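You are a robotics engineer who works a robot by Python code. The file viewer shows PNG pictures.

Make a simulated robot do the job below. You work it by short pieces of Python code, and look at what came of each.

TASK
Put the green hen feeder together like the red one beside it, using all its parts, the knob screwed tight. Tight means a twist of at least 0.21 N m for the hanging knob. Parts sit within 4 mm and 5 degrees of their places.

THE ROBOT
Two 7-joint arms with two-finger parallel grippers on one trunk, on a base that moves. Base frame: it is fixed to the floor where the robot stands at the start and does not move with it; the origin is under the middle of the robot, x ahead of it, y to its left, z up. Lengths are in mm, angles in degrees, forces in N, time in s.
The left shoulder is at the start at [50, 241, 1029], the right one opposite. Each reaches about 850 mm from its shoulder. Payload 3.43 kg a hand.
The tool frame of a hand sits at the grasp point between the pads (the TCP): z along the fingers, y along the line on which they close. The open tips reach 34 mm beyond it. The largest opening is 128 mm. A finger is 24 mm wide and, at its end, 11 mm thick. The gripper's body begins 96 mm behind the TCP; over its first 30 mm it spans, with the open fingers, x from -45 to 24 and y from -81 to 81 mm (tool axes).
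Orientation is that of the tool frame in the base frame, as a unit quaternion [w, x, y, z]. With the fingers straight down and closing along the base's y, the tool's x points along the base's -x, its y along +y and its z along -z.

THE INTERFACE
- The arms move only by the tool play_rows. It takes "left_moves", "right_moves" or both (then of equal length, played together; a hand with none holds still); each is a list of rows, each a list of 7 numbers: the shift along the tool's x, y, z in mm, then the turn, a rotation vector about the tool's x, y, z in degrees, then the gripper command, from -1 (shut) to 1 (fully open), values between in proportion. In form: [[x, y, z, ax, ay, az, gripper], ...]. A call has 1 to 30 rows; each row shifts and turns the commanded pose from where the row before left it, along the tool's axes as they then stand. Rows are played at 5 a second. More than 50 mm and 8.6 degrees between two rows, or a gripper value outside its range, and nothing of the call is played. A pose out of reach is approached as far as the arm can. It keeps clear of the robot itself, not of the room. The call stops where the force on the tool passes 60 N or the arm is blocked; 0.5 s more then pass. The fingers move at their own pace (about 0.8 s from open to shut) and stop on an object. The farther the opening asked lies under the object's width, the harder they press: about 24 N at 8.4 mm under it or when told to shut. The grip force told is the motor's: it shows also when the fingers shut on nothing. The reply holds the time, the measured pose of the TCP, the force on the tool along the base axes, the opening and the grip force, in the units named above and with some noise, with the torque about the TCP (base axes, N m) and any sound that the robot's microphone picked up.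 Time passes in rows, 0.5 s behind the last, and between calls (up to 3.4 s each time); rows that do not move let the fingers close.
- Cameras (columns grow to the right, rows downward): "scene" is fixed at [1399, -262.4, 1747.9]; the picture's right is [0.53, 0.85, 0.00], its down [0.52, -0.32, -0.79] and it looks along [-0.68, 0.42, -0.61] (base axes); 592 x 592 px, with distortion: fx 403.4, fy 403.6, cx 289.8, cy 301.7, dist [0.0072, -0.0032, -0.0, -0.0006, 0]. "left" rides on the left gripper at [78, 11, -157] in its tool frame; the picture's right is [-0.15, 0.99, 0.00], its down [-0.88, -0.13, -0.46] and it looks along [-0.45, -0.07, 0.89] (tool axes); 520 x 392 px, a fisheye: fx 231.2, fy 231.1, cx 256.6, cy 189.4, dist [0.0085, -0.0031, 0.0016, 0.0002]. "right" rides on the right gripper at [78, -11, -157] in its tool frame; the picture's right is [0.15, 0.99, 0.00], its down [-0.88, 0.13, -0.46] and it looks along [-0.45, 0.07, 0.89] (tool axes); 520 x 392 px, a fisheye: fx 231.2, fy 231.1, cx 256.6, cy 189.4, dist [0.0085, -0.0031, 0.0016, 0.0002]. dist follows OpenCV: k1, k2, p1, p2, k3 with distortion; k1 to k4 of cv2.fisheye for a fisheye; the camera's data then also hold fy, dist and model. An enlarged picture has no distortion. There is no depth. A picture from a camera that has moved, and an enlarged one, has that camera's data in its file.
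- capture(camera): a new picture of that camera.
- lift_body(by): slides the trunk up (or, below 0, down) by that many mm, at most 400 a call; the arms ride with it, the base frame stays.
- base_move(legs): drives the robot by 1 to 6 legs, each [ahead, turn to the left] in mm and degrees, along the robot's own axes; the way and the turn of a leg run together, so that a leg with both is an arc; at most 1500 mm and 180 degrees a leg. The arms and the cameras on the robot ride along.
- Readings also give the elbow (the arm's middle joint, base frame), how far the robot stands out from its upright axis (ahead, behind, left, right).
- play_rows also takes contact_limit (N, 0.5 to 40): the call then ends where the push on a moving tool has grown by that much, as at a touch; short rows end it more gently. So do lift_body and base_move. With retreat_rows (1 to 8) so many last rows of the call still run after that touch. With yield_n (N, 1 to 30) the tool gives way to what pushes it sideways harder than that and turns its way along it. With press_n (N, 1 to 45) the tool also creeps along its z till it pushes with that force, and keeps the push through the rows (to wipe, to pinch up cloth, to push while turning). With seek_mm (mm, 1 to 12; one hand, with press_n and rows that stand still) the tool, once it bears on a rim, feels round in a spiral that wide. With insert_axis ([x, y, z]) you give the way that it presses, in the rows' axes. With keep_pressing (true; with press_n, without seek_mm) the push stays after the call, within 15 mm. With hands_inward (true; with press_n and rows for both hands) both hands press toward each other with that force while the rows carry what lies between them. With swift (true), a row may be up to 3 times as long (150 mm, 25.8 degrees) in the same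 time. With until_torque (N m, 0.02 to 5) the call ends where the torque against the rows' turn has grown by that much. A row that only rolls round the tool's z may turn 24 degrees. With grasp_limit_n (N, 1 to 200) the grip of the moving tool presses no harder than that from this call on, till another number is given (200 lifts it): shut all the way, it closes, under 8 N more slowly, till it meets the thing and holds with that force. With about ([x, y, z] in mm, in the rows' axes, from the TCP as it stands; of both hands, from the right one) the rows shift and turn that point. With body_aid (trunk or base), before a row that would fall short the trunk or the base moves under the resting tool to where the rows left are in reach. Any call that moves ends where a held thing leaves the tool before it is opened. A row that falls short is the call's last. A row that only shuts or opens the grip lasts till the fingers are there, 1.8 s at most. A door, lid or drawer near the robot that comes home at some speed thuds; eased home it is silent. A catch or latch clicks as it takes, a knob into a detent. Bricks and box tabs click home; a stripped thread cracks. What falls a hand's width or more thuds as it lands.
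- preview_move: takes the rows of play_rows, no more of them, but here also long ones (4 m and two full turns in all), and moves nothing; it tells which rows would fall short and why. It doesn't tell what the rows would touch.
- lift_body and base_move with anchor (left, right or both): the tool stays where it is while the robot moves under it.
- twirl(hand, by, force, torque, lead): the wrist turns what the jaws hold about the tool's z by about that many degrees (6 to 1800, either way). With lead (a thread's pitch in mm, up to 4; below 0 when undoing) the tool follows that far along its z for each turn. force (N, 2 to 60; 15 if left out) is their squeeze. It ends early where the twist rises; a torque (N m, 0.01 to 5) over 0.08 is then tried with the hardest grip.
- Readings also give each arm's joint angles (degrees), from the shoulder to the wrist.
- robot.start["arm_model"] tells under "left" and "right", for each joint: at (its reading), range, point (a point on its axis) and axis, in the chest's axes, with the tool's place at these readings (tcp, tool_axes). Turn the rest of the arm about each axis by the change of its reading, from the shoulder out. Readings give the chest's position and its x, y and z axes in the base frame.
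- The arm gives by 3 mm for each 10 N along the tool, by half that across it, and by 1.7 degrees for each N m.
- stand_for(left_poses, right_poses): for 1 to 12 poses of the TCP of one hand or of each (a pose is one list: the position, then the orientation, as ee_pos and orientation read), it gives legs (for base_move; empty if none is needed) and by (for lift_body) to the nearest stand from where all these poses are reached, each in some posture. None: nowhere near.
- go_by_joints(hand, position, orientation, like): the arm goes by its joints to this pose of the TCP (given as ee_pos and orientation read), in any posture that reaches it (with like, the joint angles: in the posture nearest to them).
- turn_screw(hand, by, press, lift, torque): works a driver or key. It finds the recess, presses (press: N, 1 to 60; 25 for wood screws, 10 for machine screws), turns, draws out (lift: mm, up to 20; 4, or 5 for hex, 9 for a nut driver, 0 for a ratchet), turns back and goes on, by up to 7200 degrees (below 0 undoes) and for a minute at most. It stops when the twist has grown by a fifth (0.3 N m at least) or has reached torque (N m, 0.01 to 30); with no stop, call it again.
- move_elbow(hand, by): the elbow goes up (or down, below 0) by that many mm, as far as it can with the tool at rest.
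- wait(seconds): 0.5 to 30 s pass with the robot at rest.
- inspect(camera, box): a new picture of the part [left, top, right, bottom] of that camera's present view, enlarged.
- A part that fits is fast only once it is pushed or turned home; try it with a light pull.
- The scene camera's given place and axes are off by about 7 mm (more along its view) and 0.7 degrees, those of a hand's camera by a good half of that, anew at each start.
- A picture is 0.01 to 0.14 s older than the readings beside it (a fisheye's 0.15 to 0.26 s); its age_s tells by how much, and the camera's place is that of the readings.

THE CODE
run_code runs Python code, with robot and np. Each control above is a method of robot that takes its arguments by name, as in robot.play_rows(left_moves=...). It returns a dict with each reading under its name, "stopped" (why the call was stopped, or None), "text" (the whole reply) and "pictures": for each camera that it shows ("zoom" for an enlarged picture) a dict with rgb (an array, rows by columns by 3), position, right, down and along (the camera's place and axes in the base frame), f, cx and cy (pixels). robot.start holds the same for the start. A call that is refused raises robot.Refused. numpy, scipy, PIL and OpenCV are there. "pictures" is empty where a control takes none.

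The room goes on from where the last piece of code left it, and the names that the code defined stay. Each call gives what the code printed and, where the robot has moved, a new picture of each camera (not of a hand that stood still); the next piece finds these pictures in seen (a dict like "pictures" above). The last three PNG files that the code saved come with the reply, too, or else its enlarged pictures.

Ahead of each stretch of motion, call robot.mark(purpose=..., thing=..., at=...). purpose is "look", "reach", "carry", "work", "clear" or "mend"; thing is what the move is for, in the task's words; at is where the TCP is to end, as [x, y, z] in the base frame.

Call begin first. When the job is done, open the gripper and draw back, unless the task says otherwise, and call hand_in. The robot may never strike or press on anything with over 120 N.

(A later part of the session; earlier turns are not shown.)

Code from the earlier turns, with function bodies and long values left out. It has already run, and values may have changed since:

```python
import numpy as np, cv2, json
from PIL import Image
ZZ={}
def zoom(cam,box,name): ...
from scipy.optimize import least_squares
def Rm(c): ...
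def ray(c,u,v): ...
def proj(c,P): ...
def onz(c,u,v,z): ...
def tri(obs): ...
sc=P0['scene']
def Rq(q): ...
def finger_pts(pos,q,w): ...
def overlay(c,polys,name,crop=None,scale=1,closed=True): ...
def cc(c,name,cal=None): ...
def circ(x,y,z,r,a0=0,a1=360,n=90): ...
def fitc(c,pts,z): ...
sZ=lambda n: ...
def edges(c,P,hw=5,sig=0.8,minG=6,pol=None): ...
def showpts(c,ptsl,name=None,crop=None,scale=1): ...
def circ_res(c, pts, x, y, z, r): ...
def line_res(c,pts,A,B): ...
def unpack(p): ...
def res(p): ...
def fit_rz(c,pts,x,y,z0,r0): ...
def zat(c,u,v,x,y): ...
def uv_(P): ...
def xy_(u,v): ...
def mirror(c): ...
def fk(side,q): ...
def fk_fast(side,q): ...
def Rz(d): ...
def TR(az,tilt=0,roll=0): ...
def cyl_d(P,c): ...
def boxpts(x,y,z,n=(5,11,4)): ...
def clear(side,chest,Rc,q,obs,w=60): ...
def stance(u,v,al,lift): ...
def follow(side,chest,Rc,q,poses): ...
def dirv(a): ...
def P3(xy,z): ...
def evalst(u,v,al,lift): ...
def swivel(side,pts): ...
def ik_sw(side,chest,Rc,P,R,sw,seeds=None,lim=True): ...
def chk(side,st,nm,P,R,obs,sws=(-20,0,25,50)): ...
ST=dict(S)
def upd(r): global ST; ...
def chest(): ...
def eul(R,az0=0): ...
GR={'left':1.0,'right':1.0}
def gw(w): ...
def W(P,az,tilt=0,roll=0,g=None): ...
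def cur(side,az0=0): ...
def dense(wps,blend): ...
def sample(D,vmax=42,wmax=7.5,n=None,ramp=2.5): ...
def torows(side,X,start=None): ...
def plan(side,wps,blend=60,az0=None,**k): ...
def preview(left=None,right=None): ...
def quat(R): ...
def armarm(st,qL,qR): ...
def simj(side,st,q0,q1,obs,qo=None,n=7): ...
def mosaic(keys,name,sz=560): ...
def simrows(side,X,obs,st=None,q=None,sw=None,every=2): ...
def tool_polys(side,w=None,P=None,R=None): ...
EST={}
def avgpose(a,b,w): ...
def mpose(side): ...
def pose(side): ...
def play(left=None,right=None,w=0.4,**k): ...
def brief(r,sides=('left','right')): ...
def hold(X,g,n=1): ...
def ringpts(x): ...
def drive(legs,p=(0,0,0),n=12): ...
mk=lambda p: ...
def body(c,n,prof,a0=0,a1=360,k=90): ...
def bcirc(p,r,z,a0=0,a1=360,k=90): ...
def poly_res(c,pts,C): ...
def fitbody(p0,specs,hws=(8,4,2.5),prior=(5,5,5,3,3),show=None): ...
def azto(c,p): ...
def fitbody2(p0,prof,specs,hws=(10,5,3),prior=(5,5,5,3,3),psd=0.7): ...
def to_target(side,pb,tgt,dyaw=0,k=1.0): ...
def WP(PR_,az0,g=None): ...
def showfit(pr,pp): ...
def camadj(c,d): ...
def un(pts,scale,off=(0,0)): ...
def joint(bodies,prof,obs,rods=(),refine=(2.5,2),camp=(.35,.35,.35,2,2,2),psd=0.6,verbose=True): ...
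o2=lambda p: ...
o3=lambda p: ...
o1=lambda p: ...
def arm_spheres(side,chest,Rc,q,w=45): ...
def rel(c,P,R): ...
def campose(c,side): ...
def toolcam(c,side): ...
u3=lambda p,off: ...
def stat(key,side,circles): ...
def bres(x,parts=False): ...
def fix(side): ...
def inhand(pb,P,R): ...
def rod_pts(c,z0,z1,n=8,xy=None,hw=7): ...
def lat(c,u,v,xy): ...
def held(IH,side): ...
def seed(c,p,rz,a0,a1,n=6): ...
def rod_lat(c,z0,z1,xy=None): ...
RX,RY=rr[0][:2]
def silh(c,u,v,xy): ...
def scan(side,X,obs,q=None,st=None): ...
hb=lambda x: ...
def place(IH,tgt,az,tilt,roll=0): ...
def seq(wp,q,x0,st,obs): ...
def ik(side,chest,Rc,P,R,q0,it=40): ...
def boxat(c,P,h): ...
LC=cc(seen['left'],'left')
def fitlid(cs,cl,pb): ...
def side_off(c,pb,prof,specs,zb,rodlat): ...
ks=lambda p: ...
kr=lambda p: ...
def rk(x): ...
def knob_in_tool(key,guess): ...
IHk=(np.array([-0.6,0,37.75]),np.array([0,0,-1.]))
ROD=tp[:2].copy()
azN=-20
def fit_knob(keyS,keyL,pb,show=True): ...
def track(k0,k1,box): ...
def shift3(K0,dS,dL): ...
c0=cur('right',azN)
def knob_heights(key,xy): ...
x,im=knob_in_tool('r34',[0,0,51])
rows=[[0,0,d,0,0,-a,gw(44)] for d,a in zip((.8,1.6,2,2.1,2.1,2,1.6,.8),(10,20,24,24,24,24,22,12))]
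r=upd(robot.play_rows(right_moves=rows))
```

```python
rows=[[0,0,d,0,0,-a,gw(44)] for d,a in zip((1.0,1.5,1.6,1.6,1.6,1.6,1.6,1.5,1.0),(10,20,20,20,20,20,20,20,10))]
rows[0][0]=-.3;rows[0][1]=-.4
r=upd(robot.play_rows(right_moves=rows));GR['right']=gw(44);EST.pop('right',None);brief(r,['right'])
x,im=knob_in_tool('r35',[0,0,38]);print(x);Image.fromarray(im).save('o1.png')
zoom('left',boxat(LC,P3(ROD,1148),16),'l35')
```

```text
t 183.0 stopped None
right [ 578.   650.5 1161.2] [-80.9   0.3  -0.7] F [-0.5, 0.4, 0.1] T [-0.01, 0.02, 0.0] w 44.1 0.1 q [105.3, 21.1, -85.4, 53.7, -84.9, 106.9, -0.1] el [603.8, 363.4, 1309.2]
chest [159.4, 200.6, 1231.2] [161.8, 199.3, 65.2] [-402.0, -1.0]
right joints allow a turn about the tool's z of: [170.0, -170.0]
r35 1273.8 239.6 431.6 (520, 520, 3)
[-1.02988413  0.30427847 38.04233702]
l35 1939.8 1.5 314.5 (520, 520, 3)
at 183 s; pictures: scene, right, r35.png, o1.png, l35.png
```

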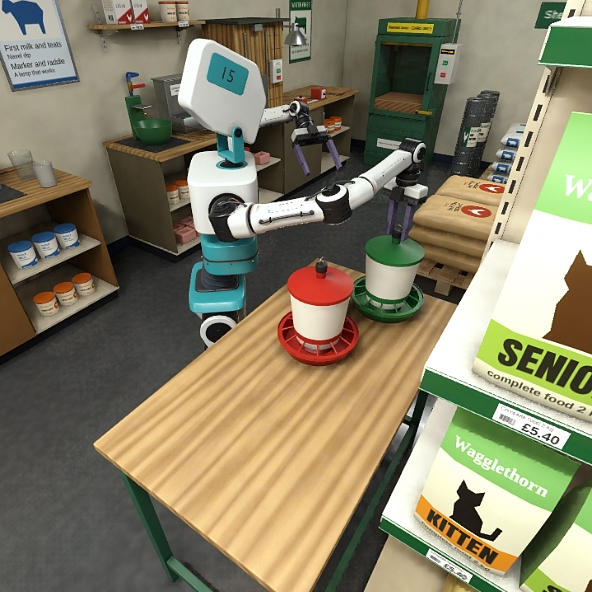

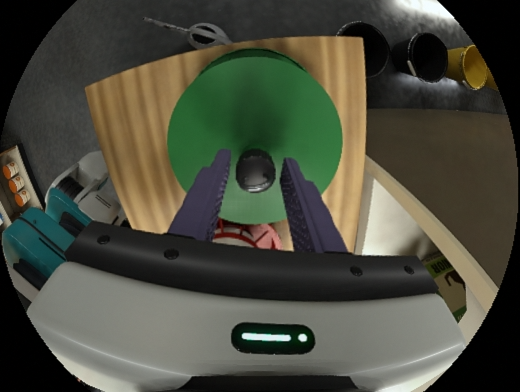

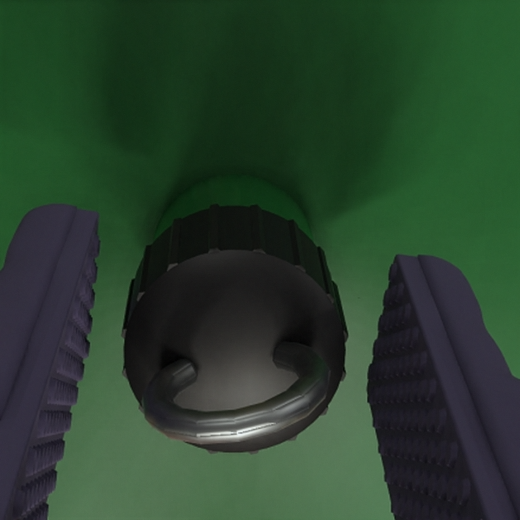

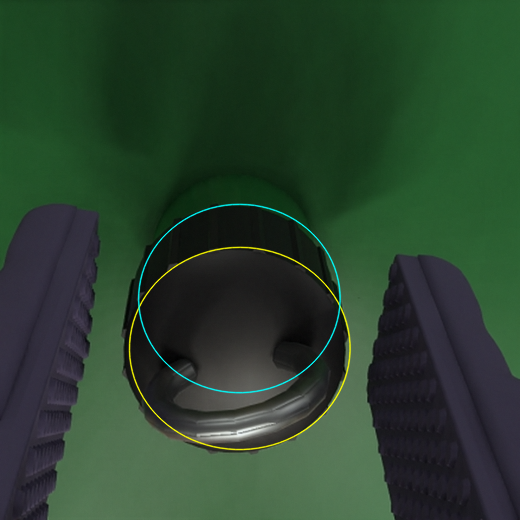

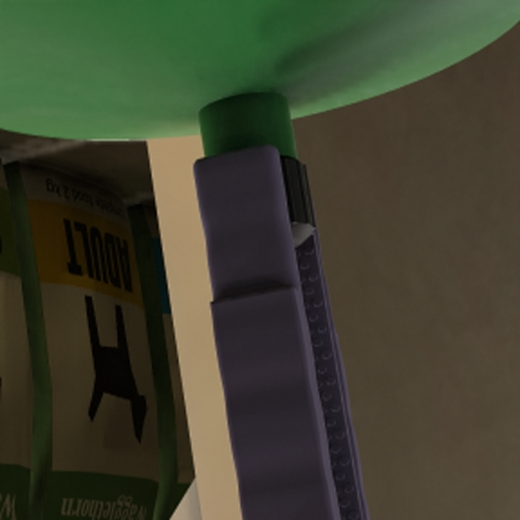

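```python
r=upd(robot.twirl(hand='right',by=720,force=15,torque=0.3,lead=1.25));EST.pop('right',None);print(r['stopped']);print(r['text'])
zoom('scene',boxat(sc,P3(ROD,1148),15),'s36');zoom('left',boxat(LC,P3(ROD,1148),16),'l36');zoom('scene',[340,225,450,335],'s36_all')
mosaic(['s34_all','s36_all'],'o1.png',592);mosaic([knob_heights('s36',ROD+[.5,.3]),'l36'],'o2.png',592)
```

```text
it turns too hard, or the strokes slip, at about 0.27 N m
t: 242.2
left_ee_pos: [165.7, 634.1, 1255.9]
left_orientation: [0.424, 0.039, 0.904, -0.018]
left_contact_force: [0.1, -0.1, 0.2]
left_mean force: [-0.13, 0.03, -0.09]
left_torque: [0.01, -0.01, -0.02]
left_grip_width: 126.2
left_finger_force: 0.1
left_joint angles: [145.5, 73.1, -117.2, 117.5, -41.8, 60.9, 151.5]
left_elbow: [-275.5, 531.2, 1312.2]
right_ee_pos: [577.8, 650.6, 1164.5]
right_orientation: [0.006, 0.551, 0.834, -0.001]
right_contact_force: [-1.3, 0.1, 0.1]
right_mean force: [0.04, -0.17, -0.29]
right_torque: [0.01, 0.0, 0.0]
right_grip_width: 47.1
right_finger_force: 0.1
right_joint angles: [103.8, 20.8, -81.3, 53.4, -87.9, 109.1, -14.0]
right_elbow: [602.7, 366.6, 1304.4]
trunk travel left (down, up): [-402.0, -1.0]
robot x, y, heading: [161.8, 199.3, 65.2]
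stands out: [648.0, 280.0, 600.0, 399.0]
chest position: [159.4, 200.6, 1231.2]
chest axes: [[0.4182, 0.9084, 0.0], [-0.9084, 0.4182, 0.0], [0.0, 0.0, 1.0]]
fingers rolled: 690.0
strokes: 7
stopped: it turns too hard, or the strokes slip, at about 0.27 N m
s36 6317.3 -1367.5 1465.1 (592, 592, 3)
l36 1939.8 1.5 314.5 (520, 520, 3)
s36_all 2171.8 -270.4 412.7 (592, 592, 3)
s36 knob base [ 579.02  649.7  1125.84] knob top [ 578.31  649.06 1146.24] boss foot [ 577.93  648.72 1106.13] base-foot 19.7
at 242 s; pictures: scene, right, left, s36_all.png, o1.png, o2.png
```

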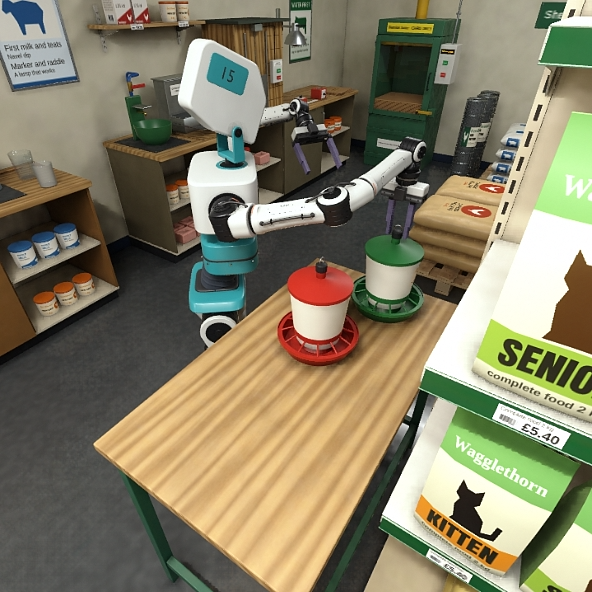

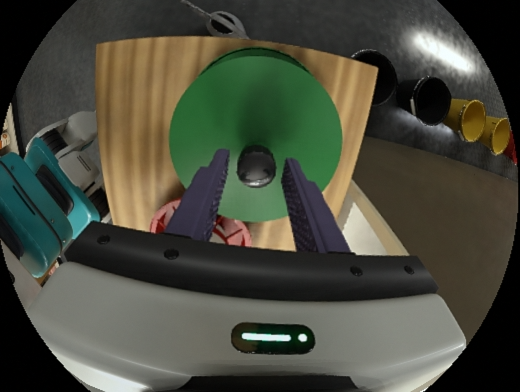

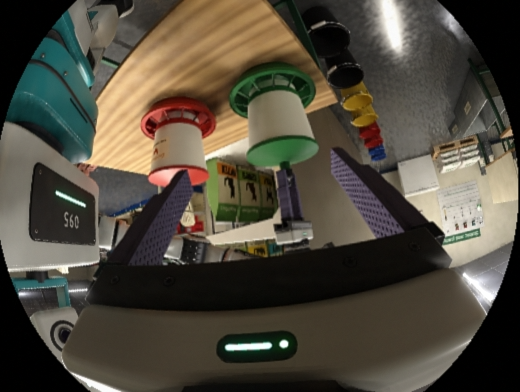

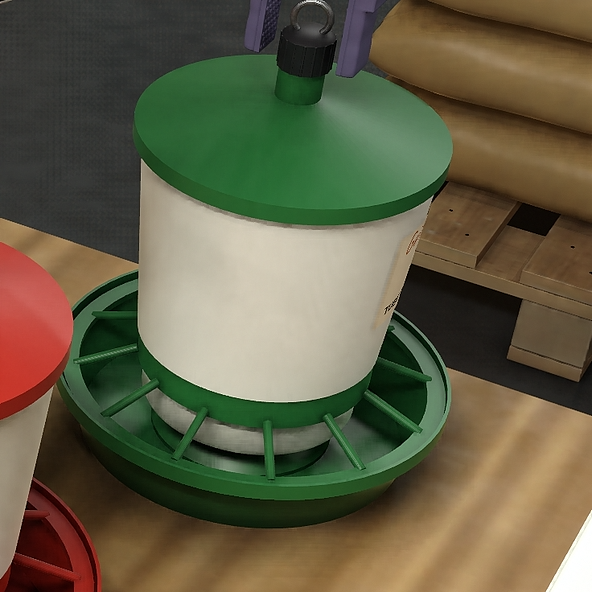

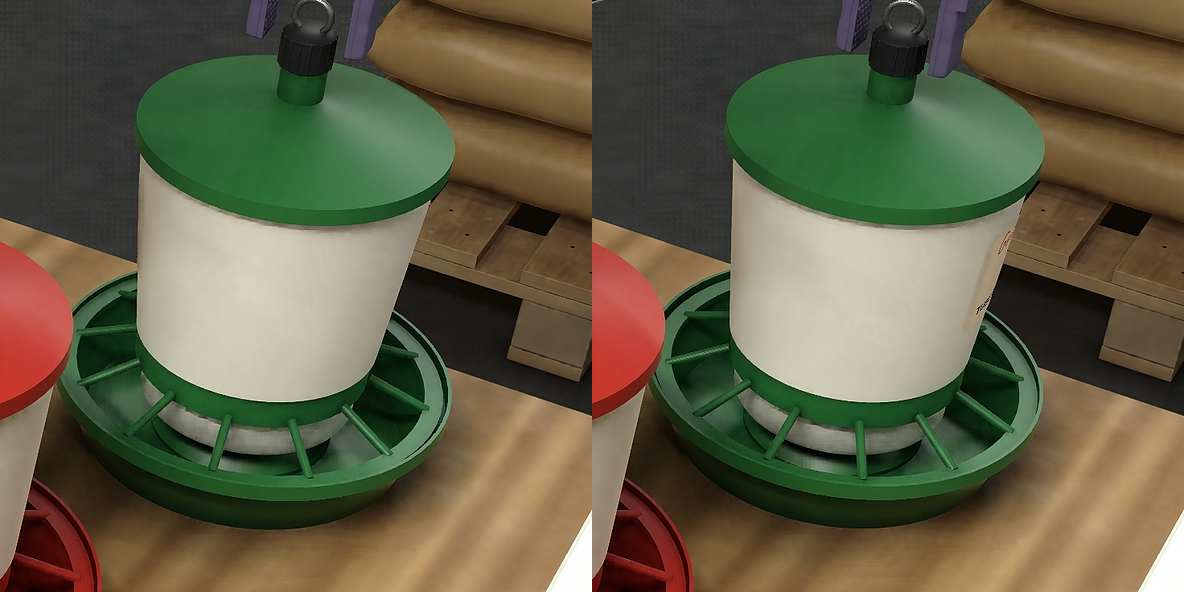

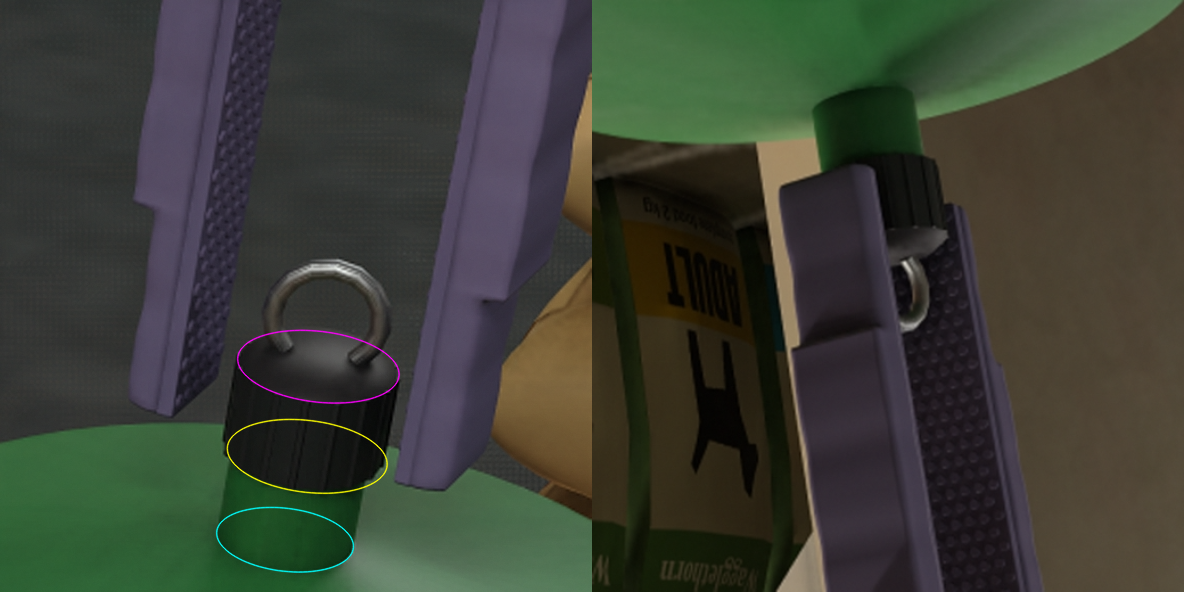

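```python
import inspect as _i
print({k:v for k,v in ST.items() if k not in('pictures','text')})
from PIL import Image
for c in ('scene','left','right'):
    r=robot.capture(camera=c)
    Image.fromarray(r['pictures'][c]['rgb']).save(f'now_{c}.png')
print(r['text'])
```

```text
{'stopped': 'it turns too hard, or the strokes slip, at about 0.27 N m', 't': 242.2, 'left_ee_pos': [165.7, 634.1, 1255.9], 'left_orientation': [0.424, 0.039, 0.904, -0.018], 'left_contact_force': [0.1, -0.1, 0.2], 'left_torque': [0.01, -0.01, -0.02], 'left_grip_width': 126.2, 'left_finger_force': 0.1, 'left_joint angles': [145.5, 73.1, -117.2, 117.5, -41.8, 60.9, 151.5], 'left_elbow': [-275.5, 531.2, 1312.2], 'right_ee_pos': [577.8, 650.6, 1164.5], 'right_orientation': [0.006, 0.551, 0.834, -0.001], 'right_contact_force': [-1.3, 0.1, 0.1], 'right_torque': [0.01, 0.0, 0.0], 'right_grip_width': 47.1, 'right_finger_force': 0.1, 'right_joint angles': [103.8, 20.8, -81.3, 53.4, -87.9, 109.1, -14.0], 'right_elbow': [602.7, 366.6, 1304.4], 'trunk travel left (down, up)': [-402.0, -1.0], 'robot x, y, heading': [161.8, 199.3, 65.2], 'stands out': [648.0, 280.0, 600.0, 399.0], 'chest position': [159.4, 200.6, 1231.2], 'chest axes': [[0.4182, 0.9084, 0.0], [-0.9084, 0.4182, 0.0], [0.0, 0.0, 1.0]], 'arm_model': {'left': {'at': [7.53, 123.89, 33.97, 106.19, -41.47, 113.06, -144.78], 'range': [[-66.0, 170.0], [-23.0, 147.0], [-147.0, 147.0], [2.0, 144.0], [-164.0, 164.0], [-115.0, 115.0], [-172.0, 172.0]], 'point': [[50.0, 176.7, 0.0], [50.0, 241.1, 0.0], [43.2, 318.3, 51.4], [42.6, 492.2, 182.7], [117.6, 455.5, 234.1], [270.9, 347.3, 314.1], [270.9, 347.3, 259.1]], 'axis': [[0.0, -1.0, 0.0], [0.9914, 0.0, 0.1311], [0.0731, -0.8301, -0.5528], [0.6441, 0.4625, -0.6093], [-0.7516, 0.5306, -0.3918], [0.5767, 0.817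, 0.0], [-0.0001, 0.0, 1.0]], 'slides': [False, False, False, False, False, False, False], 'tcp': [270.9, 347.3, 78.1], 'tool_axes': [[-1.0, 0.0, -0.0001], [0.0, 1.0, 0.0], [0.0001, 0.0, -1.0]]}, 'right': {'at': [125.05, 9.05, -75.62, 75.3, -58.36, 115.16, -101.97], 'range': [[-66.0, 170.0], [-23.0, 147.0], [-147.0, 147.0], [2.0, 144.0], [-164.0, 164.0], [-115.0, 115.0], [-172.0, 172.0]], 'point': [[50.0, -176.8, 0.0], [50.0, -241.2, 0.0], [125.2, -255.8, 52.7], [300.3, -270.8, 181.6], [334.0, -193.7, 231.9], [372.3, -13.1, 318.7], [372.3, -13.1, 263.7]], 'axis': [[0.0, -1.0, 0.0], [0.5743, 0.0, -0.8186], [0.8084, -0.1573, 0.5672], [-0.5883, -0.2452, 0.7706], [0.1879, 0.8854, 0.4252], [-0.9782, 0.2075, 0.0], [-0.0001, -0.0001, -1.0]], 'slides': [False, False, False, False, False, False, False], 'tcp': [372.3, -13.1, 82.7], 'tool_axes': [[-1.0, 0.0001, 0.0001], [0.0001, 1.0, -0.0001], [-0.0001, -0.0001, -1.0]]}}, "left joints allow a turn about the tool's z of": [330.0, -20.0], "right joints allow a turn about the tool's z of": [170.0, -170.0], 'left_mean force': [-0.13, 0.03, -0.09], 'right_mean force': [0.04, -0.17, -0.29], 'stopped in row 7 (left hand)': "the force on the tool changed by as much as was asked; the commanded pose now lies on the row's line, as far along as the tool got", 'stopped in row 8 (left hand)': "the force on the tool changed by as much as was asked; the commanded pose now lies on the row's line, as far along as the tool got", 'stopped in row 24 (left hand)': "the force on the tool changed by as much as was asked; the commanded pose now lies on the row's line, as far along as the tool got", 'stopped in row 13 (left hand)': "the force on the tool changed by as much as was asked; the commanded pose now lies on the row's line, as far along as the tool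 got", 'stopped in row 7 (right hand)': "the force on the tool changed by as much as was asked; the commanded pose now lies on the row's line, as far along as the tool got", 'stopped in row 13 (right hand)': "the force on the tool changed by as much as was asked; the commanded pose now lies on the row's line, as far along as the tool got", 'stopped in row 5 (right hand)': "the force on the tool changed by as much as was asked; the commanded pose now lies on the row's line, as far along as the tool got", 'fingers rolled': 690.0, 'strokes': 7}
taken
at 242 s; pictures: now_scene.png, now_left.png, now_right.png
```

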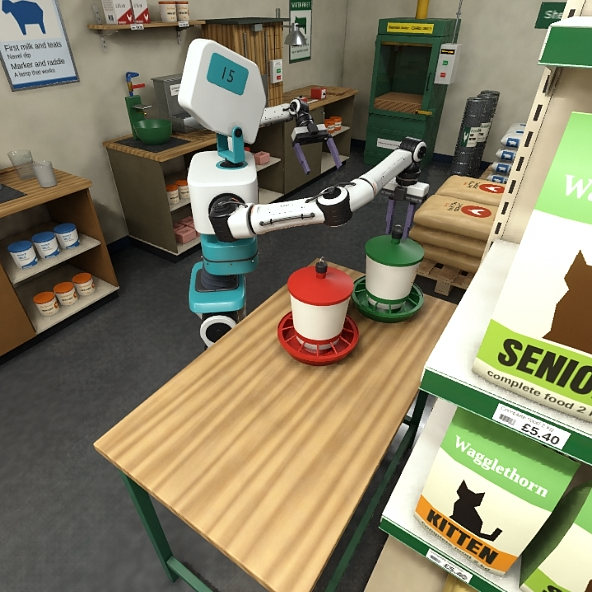

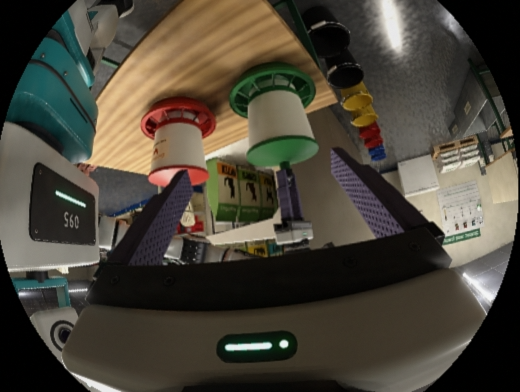

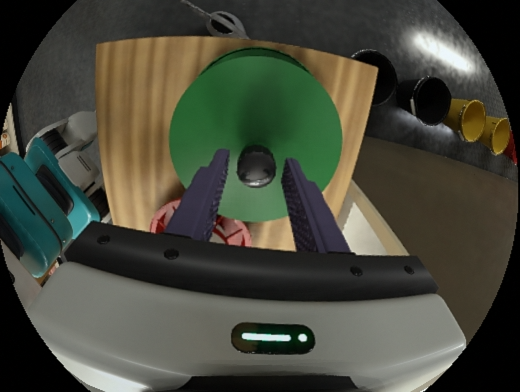

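```python
print(ROD)
z=zoom('right',[206,116,306,216],'kz')
P,R=mpose('right');print(P,R)
im=z['rgb'].copy()
for h,col in ((1140,(255,0,0)),(1155,(255,255,0)),(1170,(0,255,255))):
    c=P+R[:,2]*(P[2]-h)
    pts=[c+16*(np.cos(a)*R[:,0]+np.sin(a)*R[:,1]) for a in np.linspace(0,2*np.pi,48)]
    for u,v in proj(z,pts): cv2.circle(im,(int(u),int(v)),1,col,-1)
Image.fromarray(im).save('kz_ov.png')
z2=zoom('scene',[340,215,450,325],'g0')
z3=zoom('left',[140,50,340,250],'l0')
```

```text
[577.83073356 648.77845559]
kz 1143.9 263.0 383.7 (520, 520, 3)
[ 577.8  650.6 1164.5] [[-0.39223614  0.91982138  0.00891318]
 [ 0.91979736  0.3923062  -0.00828668]
 [-0.01111896  0.00494799 -0.99992594]]
g0 2171.8 -270.4 466.5 (592, 592, 3)
l0 485.5 309.7 373.9 (520, 520, 3)
at 242 s; pictures: kz_ov.png, g0.png, l0.png
```

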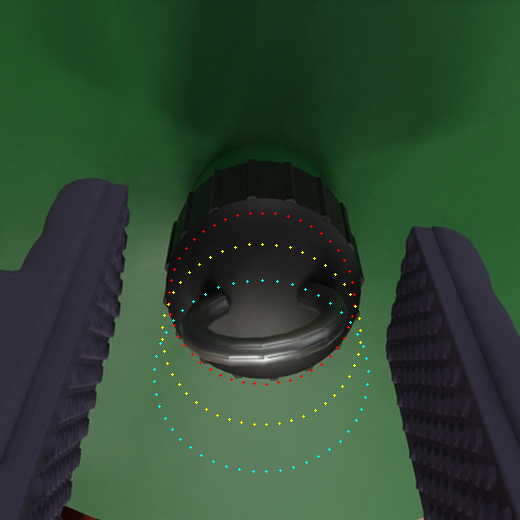

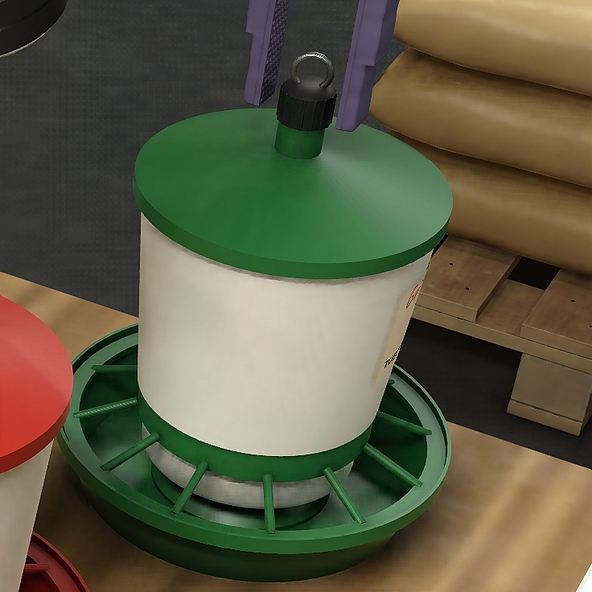

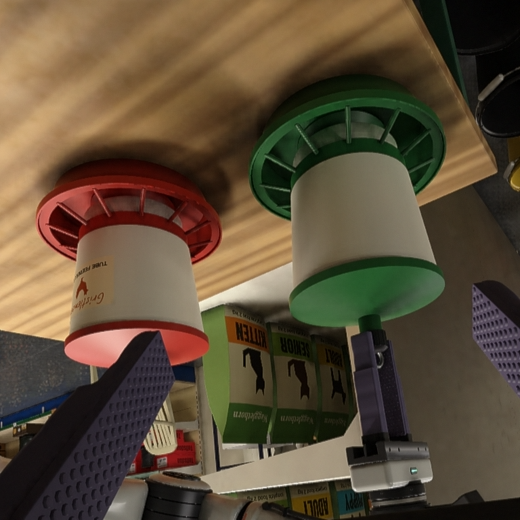

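```python
import types
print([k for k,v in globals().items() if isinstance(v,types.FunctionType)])
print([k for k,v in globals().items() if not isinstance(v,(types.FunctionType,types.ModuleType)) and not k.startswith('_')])
print(list(ZZ.keys()))
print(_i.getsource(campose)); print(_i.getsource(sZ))
print(fix('right'))
```

```text
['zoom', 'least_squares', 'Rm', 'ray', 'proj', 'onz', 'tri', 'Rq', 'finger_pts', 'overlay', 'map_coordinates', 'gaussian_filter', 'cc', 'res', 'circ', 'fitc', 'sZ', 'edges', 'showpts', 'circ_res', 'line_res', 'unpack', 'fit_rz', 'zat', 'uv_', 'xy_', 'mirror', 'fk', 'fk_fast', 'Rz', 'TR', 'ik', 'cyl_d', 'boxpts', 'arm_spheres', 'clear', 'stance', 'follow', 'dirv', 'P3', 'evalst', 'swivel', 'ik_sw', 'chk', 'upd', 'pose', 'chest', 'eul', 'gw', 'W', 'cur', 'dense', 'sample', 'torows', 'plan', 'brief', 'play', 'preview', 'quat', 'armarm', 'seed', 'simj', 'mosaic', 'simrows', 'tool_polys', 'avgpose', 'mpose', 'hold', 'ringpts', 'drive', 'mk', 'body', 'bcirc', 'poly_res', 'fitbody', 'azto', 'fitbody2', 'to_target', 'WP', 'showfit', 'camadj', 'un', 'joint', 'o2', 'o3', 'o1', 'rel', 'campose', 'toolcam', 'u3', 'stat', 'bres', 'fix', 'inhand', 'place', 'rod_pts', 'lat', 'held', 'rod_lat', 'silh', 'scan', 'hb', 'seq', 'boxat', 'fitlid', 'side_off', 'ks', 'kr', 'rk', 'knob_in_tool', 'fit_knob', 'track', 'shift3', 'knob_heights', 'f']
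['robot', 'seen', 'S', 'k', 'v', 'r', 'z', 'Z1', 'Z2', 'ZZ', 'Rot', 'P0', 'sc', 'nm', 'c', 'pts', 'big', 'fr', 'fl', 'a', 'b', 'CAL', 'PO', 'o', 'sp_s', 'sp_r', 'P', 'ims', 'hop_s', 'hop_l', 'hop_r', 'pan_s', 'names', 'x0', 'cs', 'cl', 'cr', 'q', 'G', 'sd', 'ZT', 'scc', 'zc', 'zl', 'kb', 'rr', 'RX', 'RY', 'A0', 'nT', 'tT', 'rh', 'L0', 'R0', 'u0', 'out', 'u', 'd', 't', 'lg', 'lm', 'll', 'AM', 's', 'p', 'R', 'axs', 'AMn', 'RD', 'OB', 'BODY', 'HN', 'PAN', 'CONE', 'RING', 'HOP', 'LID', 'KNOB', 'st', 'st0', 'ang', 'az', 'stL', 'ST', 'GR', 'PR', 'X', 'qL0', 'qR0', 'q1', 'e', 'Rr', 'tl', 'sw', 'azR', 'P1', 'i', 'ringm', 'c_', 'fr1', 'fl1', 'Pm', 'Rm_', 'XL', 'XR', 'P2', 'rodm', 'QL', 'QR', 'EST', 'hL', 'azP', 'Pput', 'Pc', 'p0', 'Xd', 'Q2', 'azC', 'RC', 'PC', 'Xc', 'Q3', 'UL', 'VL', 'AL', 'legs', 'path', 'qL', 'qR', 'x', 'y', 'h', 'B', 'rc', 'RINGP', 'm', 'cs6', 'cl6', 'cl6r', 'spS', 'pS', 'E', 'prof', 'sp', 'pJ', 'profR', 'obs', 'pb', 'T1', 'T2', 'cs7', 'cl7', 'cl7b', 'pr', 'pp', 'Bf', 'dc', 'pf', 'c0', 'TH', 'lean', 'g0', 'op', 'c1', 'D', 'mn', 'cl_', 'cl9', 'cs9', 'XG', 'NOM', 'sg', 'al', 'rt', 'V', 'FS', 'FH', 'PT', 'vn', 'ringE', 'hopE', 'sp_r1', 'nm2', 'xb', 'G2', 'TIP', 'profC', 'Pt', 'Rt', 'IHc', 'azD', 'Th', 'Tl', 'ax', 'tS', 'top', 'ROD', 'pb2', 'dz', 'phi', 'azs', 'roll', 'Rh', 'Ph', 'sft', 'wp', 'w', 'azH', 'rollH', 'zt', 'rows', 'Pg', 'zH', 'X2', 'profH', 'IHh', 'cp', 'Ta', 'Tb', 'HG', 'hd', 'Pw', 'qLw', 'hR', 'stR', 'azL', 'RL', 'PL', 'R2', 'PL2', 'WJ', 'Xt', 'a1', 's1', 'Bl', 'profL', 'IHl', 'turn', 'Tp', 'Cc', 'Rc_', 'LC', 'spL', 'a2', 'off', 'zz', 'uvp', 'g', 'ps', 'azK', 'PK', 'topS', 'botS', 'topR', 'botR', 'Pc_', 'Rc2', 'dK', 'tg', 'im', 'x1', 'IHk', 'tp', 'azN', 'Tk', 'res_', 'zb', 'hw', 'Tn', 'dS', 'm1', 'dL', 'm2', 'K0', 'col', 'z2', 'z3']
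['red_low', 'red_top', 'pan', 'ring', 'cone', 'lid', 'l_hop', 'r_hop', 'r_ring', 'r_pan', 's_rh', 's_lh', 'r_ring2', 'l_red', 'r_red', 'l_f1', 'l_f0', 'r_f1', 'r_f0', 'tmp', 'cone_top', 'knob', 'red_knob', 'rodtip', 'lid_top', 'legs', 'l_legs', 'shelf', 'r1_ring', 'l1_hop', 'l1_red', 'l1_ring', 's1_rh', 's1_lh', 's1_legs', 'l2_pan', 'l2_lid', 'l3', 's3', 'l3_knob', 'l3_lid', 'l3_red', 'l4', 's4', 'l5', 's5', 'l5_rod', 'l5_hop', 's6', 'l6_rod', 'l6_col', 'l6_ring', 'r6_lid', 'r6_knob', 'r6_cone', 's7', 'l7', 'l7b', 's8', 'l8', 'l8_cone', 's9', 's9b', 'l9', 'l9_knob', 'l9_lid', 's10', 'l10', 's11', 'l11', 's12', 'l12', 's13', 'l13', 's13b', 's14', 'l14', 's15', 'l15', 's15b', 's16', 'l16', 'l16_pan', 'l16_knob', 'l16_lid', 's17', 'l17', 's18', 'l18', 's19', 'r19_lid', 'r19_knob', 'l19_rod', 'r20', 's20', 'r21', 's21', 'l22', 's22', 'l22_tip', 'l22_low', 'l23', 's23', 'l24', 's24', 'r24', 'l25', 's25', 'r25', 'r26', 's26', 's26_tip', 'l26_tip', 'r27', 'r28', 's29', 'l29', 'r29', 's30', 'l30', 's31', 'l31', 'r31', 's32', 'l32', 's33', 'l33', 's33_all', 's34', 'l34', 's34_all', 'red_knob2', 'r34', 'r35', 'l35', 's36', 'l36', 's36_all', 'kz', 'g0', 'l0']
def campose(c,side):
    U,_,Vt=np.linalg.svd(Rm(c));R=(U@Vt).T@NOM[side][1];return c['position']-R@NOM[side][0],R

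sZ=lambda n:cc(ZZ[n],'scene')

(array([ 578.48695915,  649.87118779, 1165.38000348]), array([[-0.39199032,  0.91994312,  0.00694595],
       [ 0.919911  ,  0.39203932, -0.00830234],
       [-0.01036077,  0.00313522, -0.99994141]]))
at 242 s; pictures: none, as the robot has not moved
```

```python
print(IHk)
mosaic(['r29','r31','r35','kz'],'cmp.png',520)
for k in ('r29','r31','r34','r35','kz'): print(k,ZZ[k]['f'],ZZ[k]['cx'],ZZ[k]['cy'],ZZ[k]['position'],ZZ[k]['along'])
```

```text
(array([-0.6 ,  0.  , 37.75]), array([ 0.,  0., -1.]))
r29 1273.8 239.6 431.6 [ 500.5  667.8 1341.9] [ 0.4435 -0.0982 -0.8909]
r31 1273.8 239.6 431.6 [ 505.3  665.9 1335.8] [ 0.4479 -0.093  -0.8892]
r34 1273.8 239.6 431.6 [ 625.2  589.1 1333.8] [-0.2659  0.3549 -0.8963]
r35 1273.8 239.6 431.6 [ 553.6  726.2 1317. ] [ 0.1483 -0.4395 -0.8859]
kz 1143.9 263.0 383.7 [ 536.6  718.  1321.7] [ 0.2434 -0.3955 -0.8856]
at 242 s; pictures: cmp.png
```

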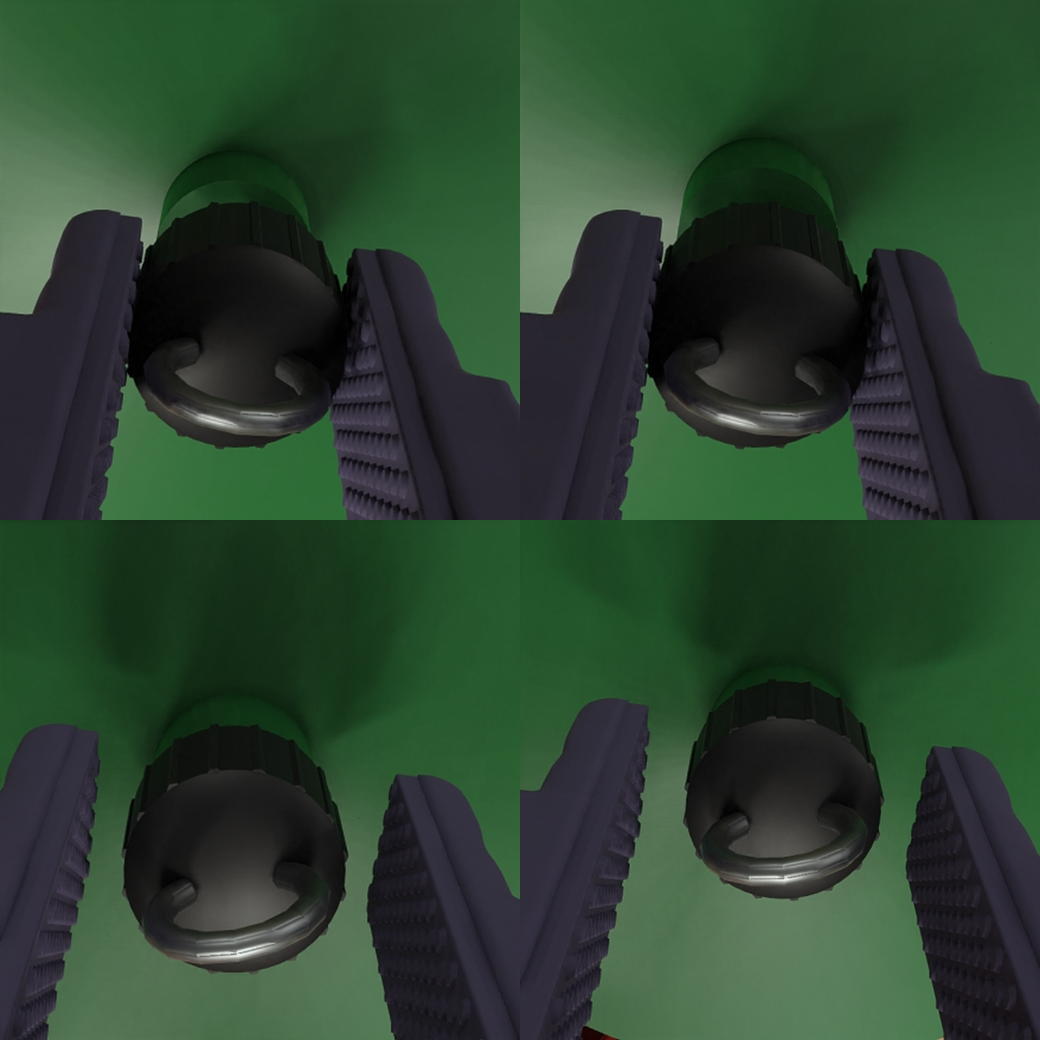

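```python
x,im=knob_in_tool('r37',[0,0,39.5]);print(x)
Image.fromarray(im).save('o1.png')
P,R=pose('right');print('knob in base',P+R@x)
print(knob_heights.__name__)
zoom('scene',boxat(sc,P3(ROD,1125),25),'s37');im=knob_heights('s37',ROD);Image.fromarray(im).save('o2.png')
```

```text
r37 1273.8 239.6 431.6 (520, 520, 3)
[ 0.45848344  1.28771254 39.50593647]
knob in base [ 579.76626666  650.46979398 1125.87566865]
knob_heights
s37 4779.5 -950.4 1108.9 (592, 592, 3)
s37 knob base [ 578.24  649.14 1126.27] knob top [ 578.21  649.12 1146.2 ] boss foot [ 577.78  648.73 1106.19] base-foot 20.08
at 242 s; pictures: o1.png, s37.png, o2.png
```

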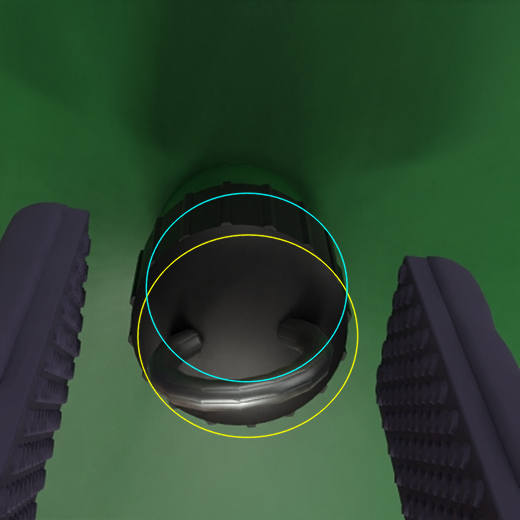

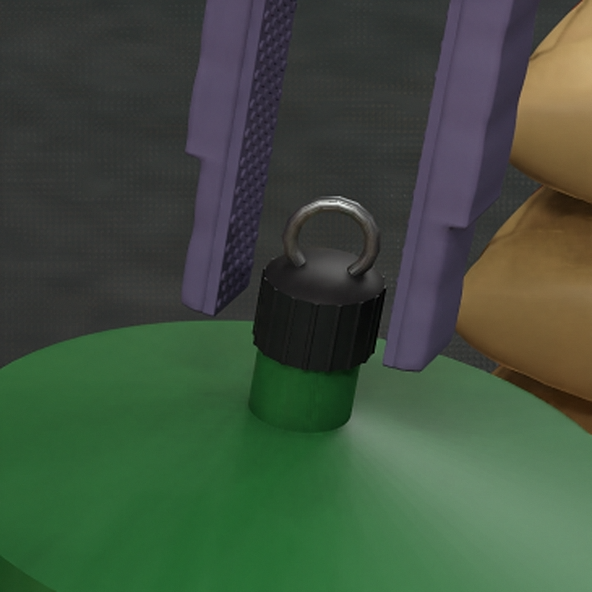

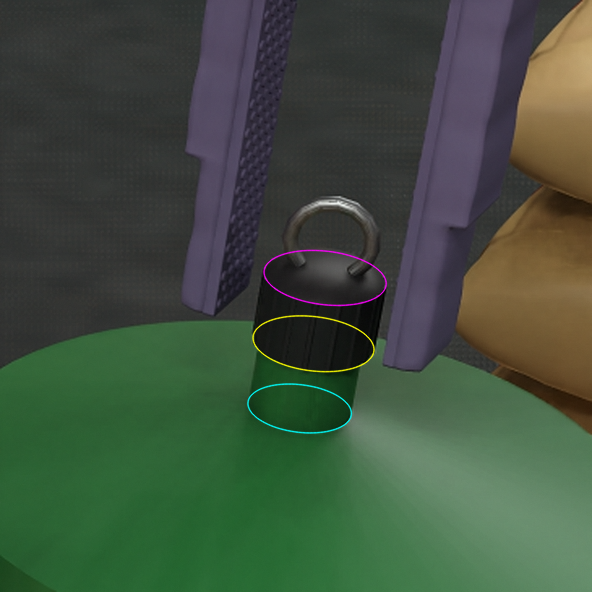

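```python
x,im=knob_in_tool('r37',[2.2,0,39.5]);print(x)
Image.fromarray(im).save('o1.png')
P,R=pose('right');print('knob in base',P+R@x, 'via measured', mpose('right')[0]+mpose('right')[1]@x)
print(cur('right',-67))
```

```text
r37 1273.8 239.6 431.6 (520, 520, 3)
[ 1.22587405 -0.13441177 41.50106185]
knob in base [ 578.17104154  650.60163218 1123.86825074] via measured [ 577.56543967  651.33091916 1122.98771619]
[ 5.78486959e+02  6.49871188e+02  1.16538000e+03 -6.69202898e+01
  5.93638814e-01 -1.79644782e-01 -3.12500000e-01]
at 242 s; pictures: r37.png, o1.png
```

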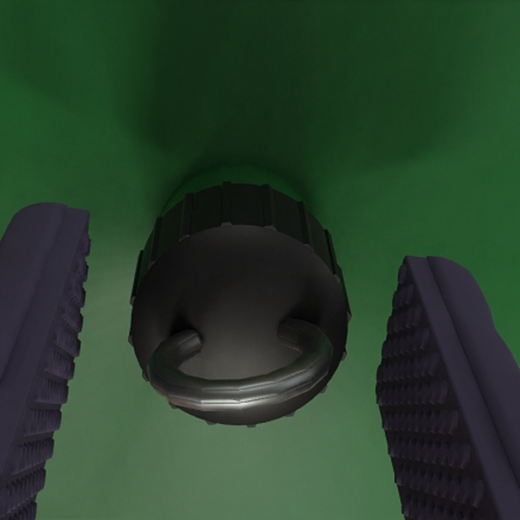

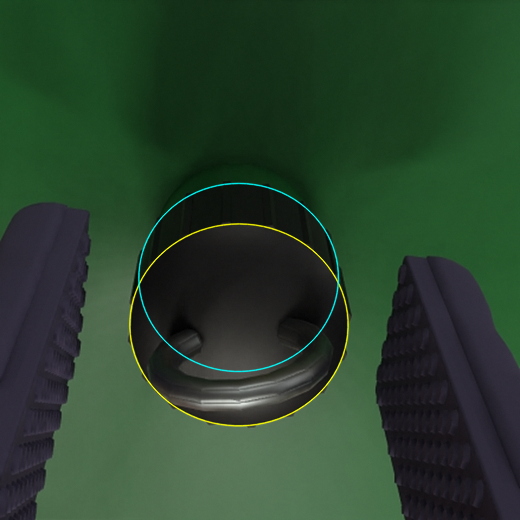

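```python
robot.mark(purpose='work',thing='hanging knob',at=[578,650,1161])
rows=[[0.15,0,0.5,0,0,-8.4,gw(46)] for _ in range(6)]+[[0,0,0,0,0,0,-1]]
r=upd(robot.play_rows(right_moves=rows,grasp_limit_n=200));brief(r,['right'])
GR['right']=-1;EST.pop('right',None)
if r['stopped'] is None and 28<r['right_grip_width']<34:
    rows=[[0,0,0,0,0,0,-1]]*4+[[0,0,0,0,0,2,-1]]*26
    r=upd(robot.play_rows(right_moves=rows,press_n=12,until_torque=0.32));brief(r,['right'])
zoom('scene',[340,215,450,325],'g1');zoom('right',[215,115,305,205],'r38')
```

```text
t 245.2 stopped None
right [ 578.3  650.6 1161.8] [-16.3   0.6   0.4] F [-0.5, 0.6, 2.3] T [-0.01, -0.11, 0.07] w 30.7 23.0 q [104.4, 20.7, -83.1, 53.2, -86.5, 108.2, -64.5] el [602.4, 367.9, 1305.1]
chest [159.4, 200.6, 1230.7] [161.8, 199.3, 65.2] [-402.0, -1.0]
right joints allow a turn about the tool's z of: [240.0, -100.0]
t 252.6 stopped stopped in row 23 (right hand): the torque grew by the amount asked; the commanded pose is now the measured one
right [ 577.9  649.2 1159.7] [-50.7   0.1  -0.3] F [0.4, 0.3, 0.5] T [-0.16, 0.05, -0.11] w 30.1 24.4 q [104.2, 21.5, -83.3, 54.5, -86.3, 107.3, -29.9] el [607.8, 364.9, 1303.8]
chest [158.8, 199.8, 1229.4] [161.8, 199.3, 65.2] [-401.0, 0.0]
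right joints allow a turn about the tool's z of: [200.0, -140.0]
stopped in row 23 (right hand): the torque grew by the amount asked; the commanded pose is now the measured one
g1 2171.8 -270.4 466.5 (592, 592, 3)
r38 1273.8 239.6 431.6 (520, 520, 3)
at 253 s; pictures: scene, right, g1.png, r38.png
```

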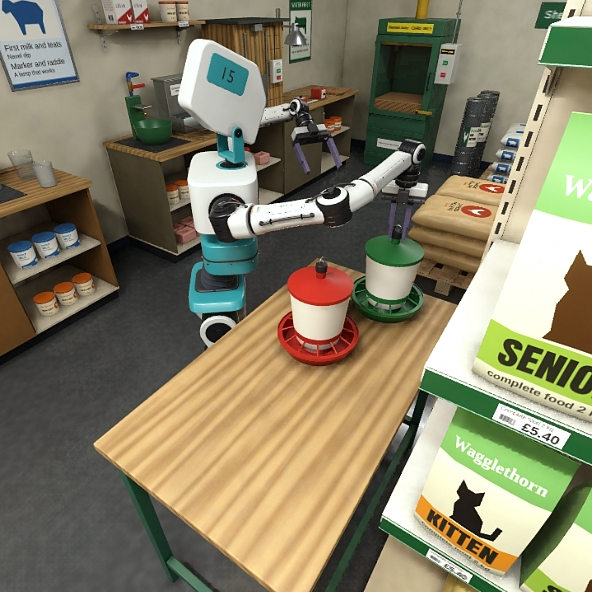

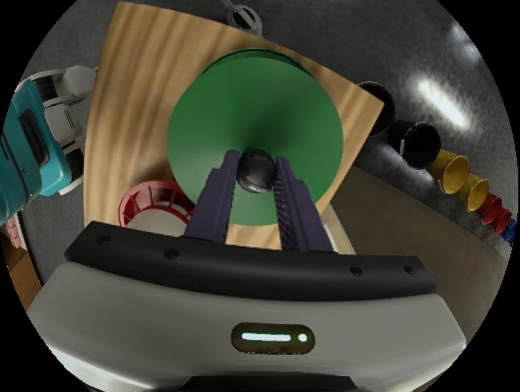

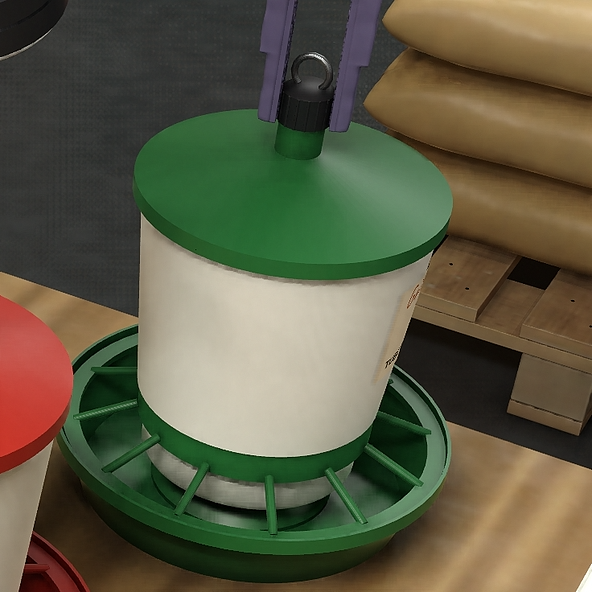

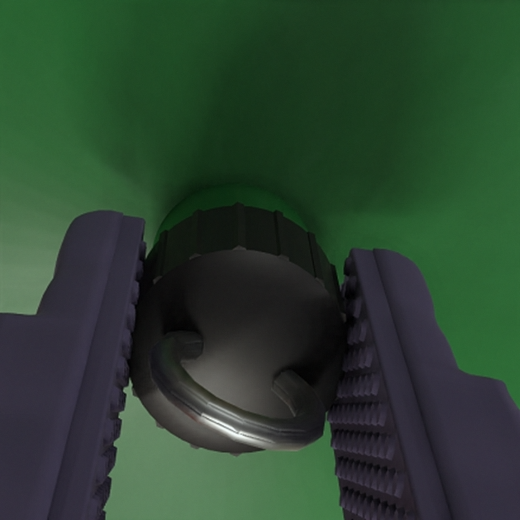

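```python
zoom('scene',boxat(sc,P3(ROD,1125),25),'s38')
robot.mark(purpose='mend',thing='green hen feeder',at=[578,649,1160])
steps=[3,6,9]+[12]*13+[9,6,3]
print(sum(steps))
rows=[[0,0,0,0,0,a,-1] for a in steps]+[[0,0,0,0,0,0,-1]]*2
print(robot.preview_move(right_moves=rows)['text'])
r=upd(robot.play_rows(right_moves=rows,until_torque=0.6));brief(r,['right'])
print(r.get('right_mean force'))
zoom('scene',[340,215,450,325],'g2');zoom('right',[215,115,305,205],'r39');zoom('left',[140,50,340,250],'l2')
mosaic(['s37','s38','r38','r39'],'cmp.png',520)
Image.fromarray(ZZ['g2']['rgb']).save('g2.png');Image.fromarray(ZZ['l2']['rgb']).save('l2.png')
```

```text
s38 4779.5 -950.4 1108.9 (592, 592, 3)
192
every row is in reach
t 257.5 stopped None
right [ 578.3  651.8 1158.4] [117.6  -0.3   0. ] F [0.2, -0.7, 0.6] T [0.07, -0.03, 0.02] w 30.5 23.5 q [105.3, 21.2, -86.1, 53.7, -84.0, 106.2, 161.5] el [601.8, 365.0, 1312.7]
chest [159.3, 200.8, 1231.0] [161.8, 199.3, 65.2] [-401.0, 0.0]
right joints allow a turn about the tool's z of: [10.0, -330.0]
the trunk leant on something, up to 4 N
[-0.27, -0.43, 0.27]
g2 2171.8 -270.4 466.5 (592, 592, 3)
r39 1273.8 239.6 431.6 (520, 520, 3)
l2 485.5 309.7 373.9 (520, 520, 3)
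at 258 s; pictures: scene, right, cmp.png, g2.png, l2.png
```

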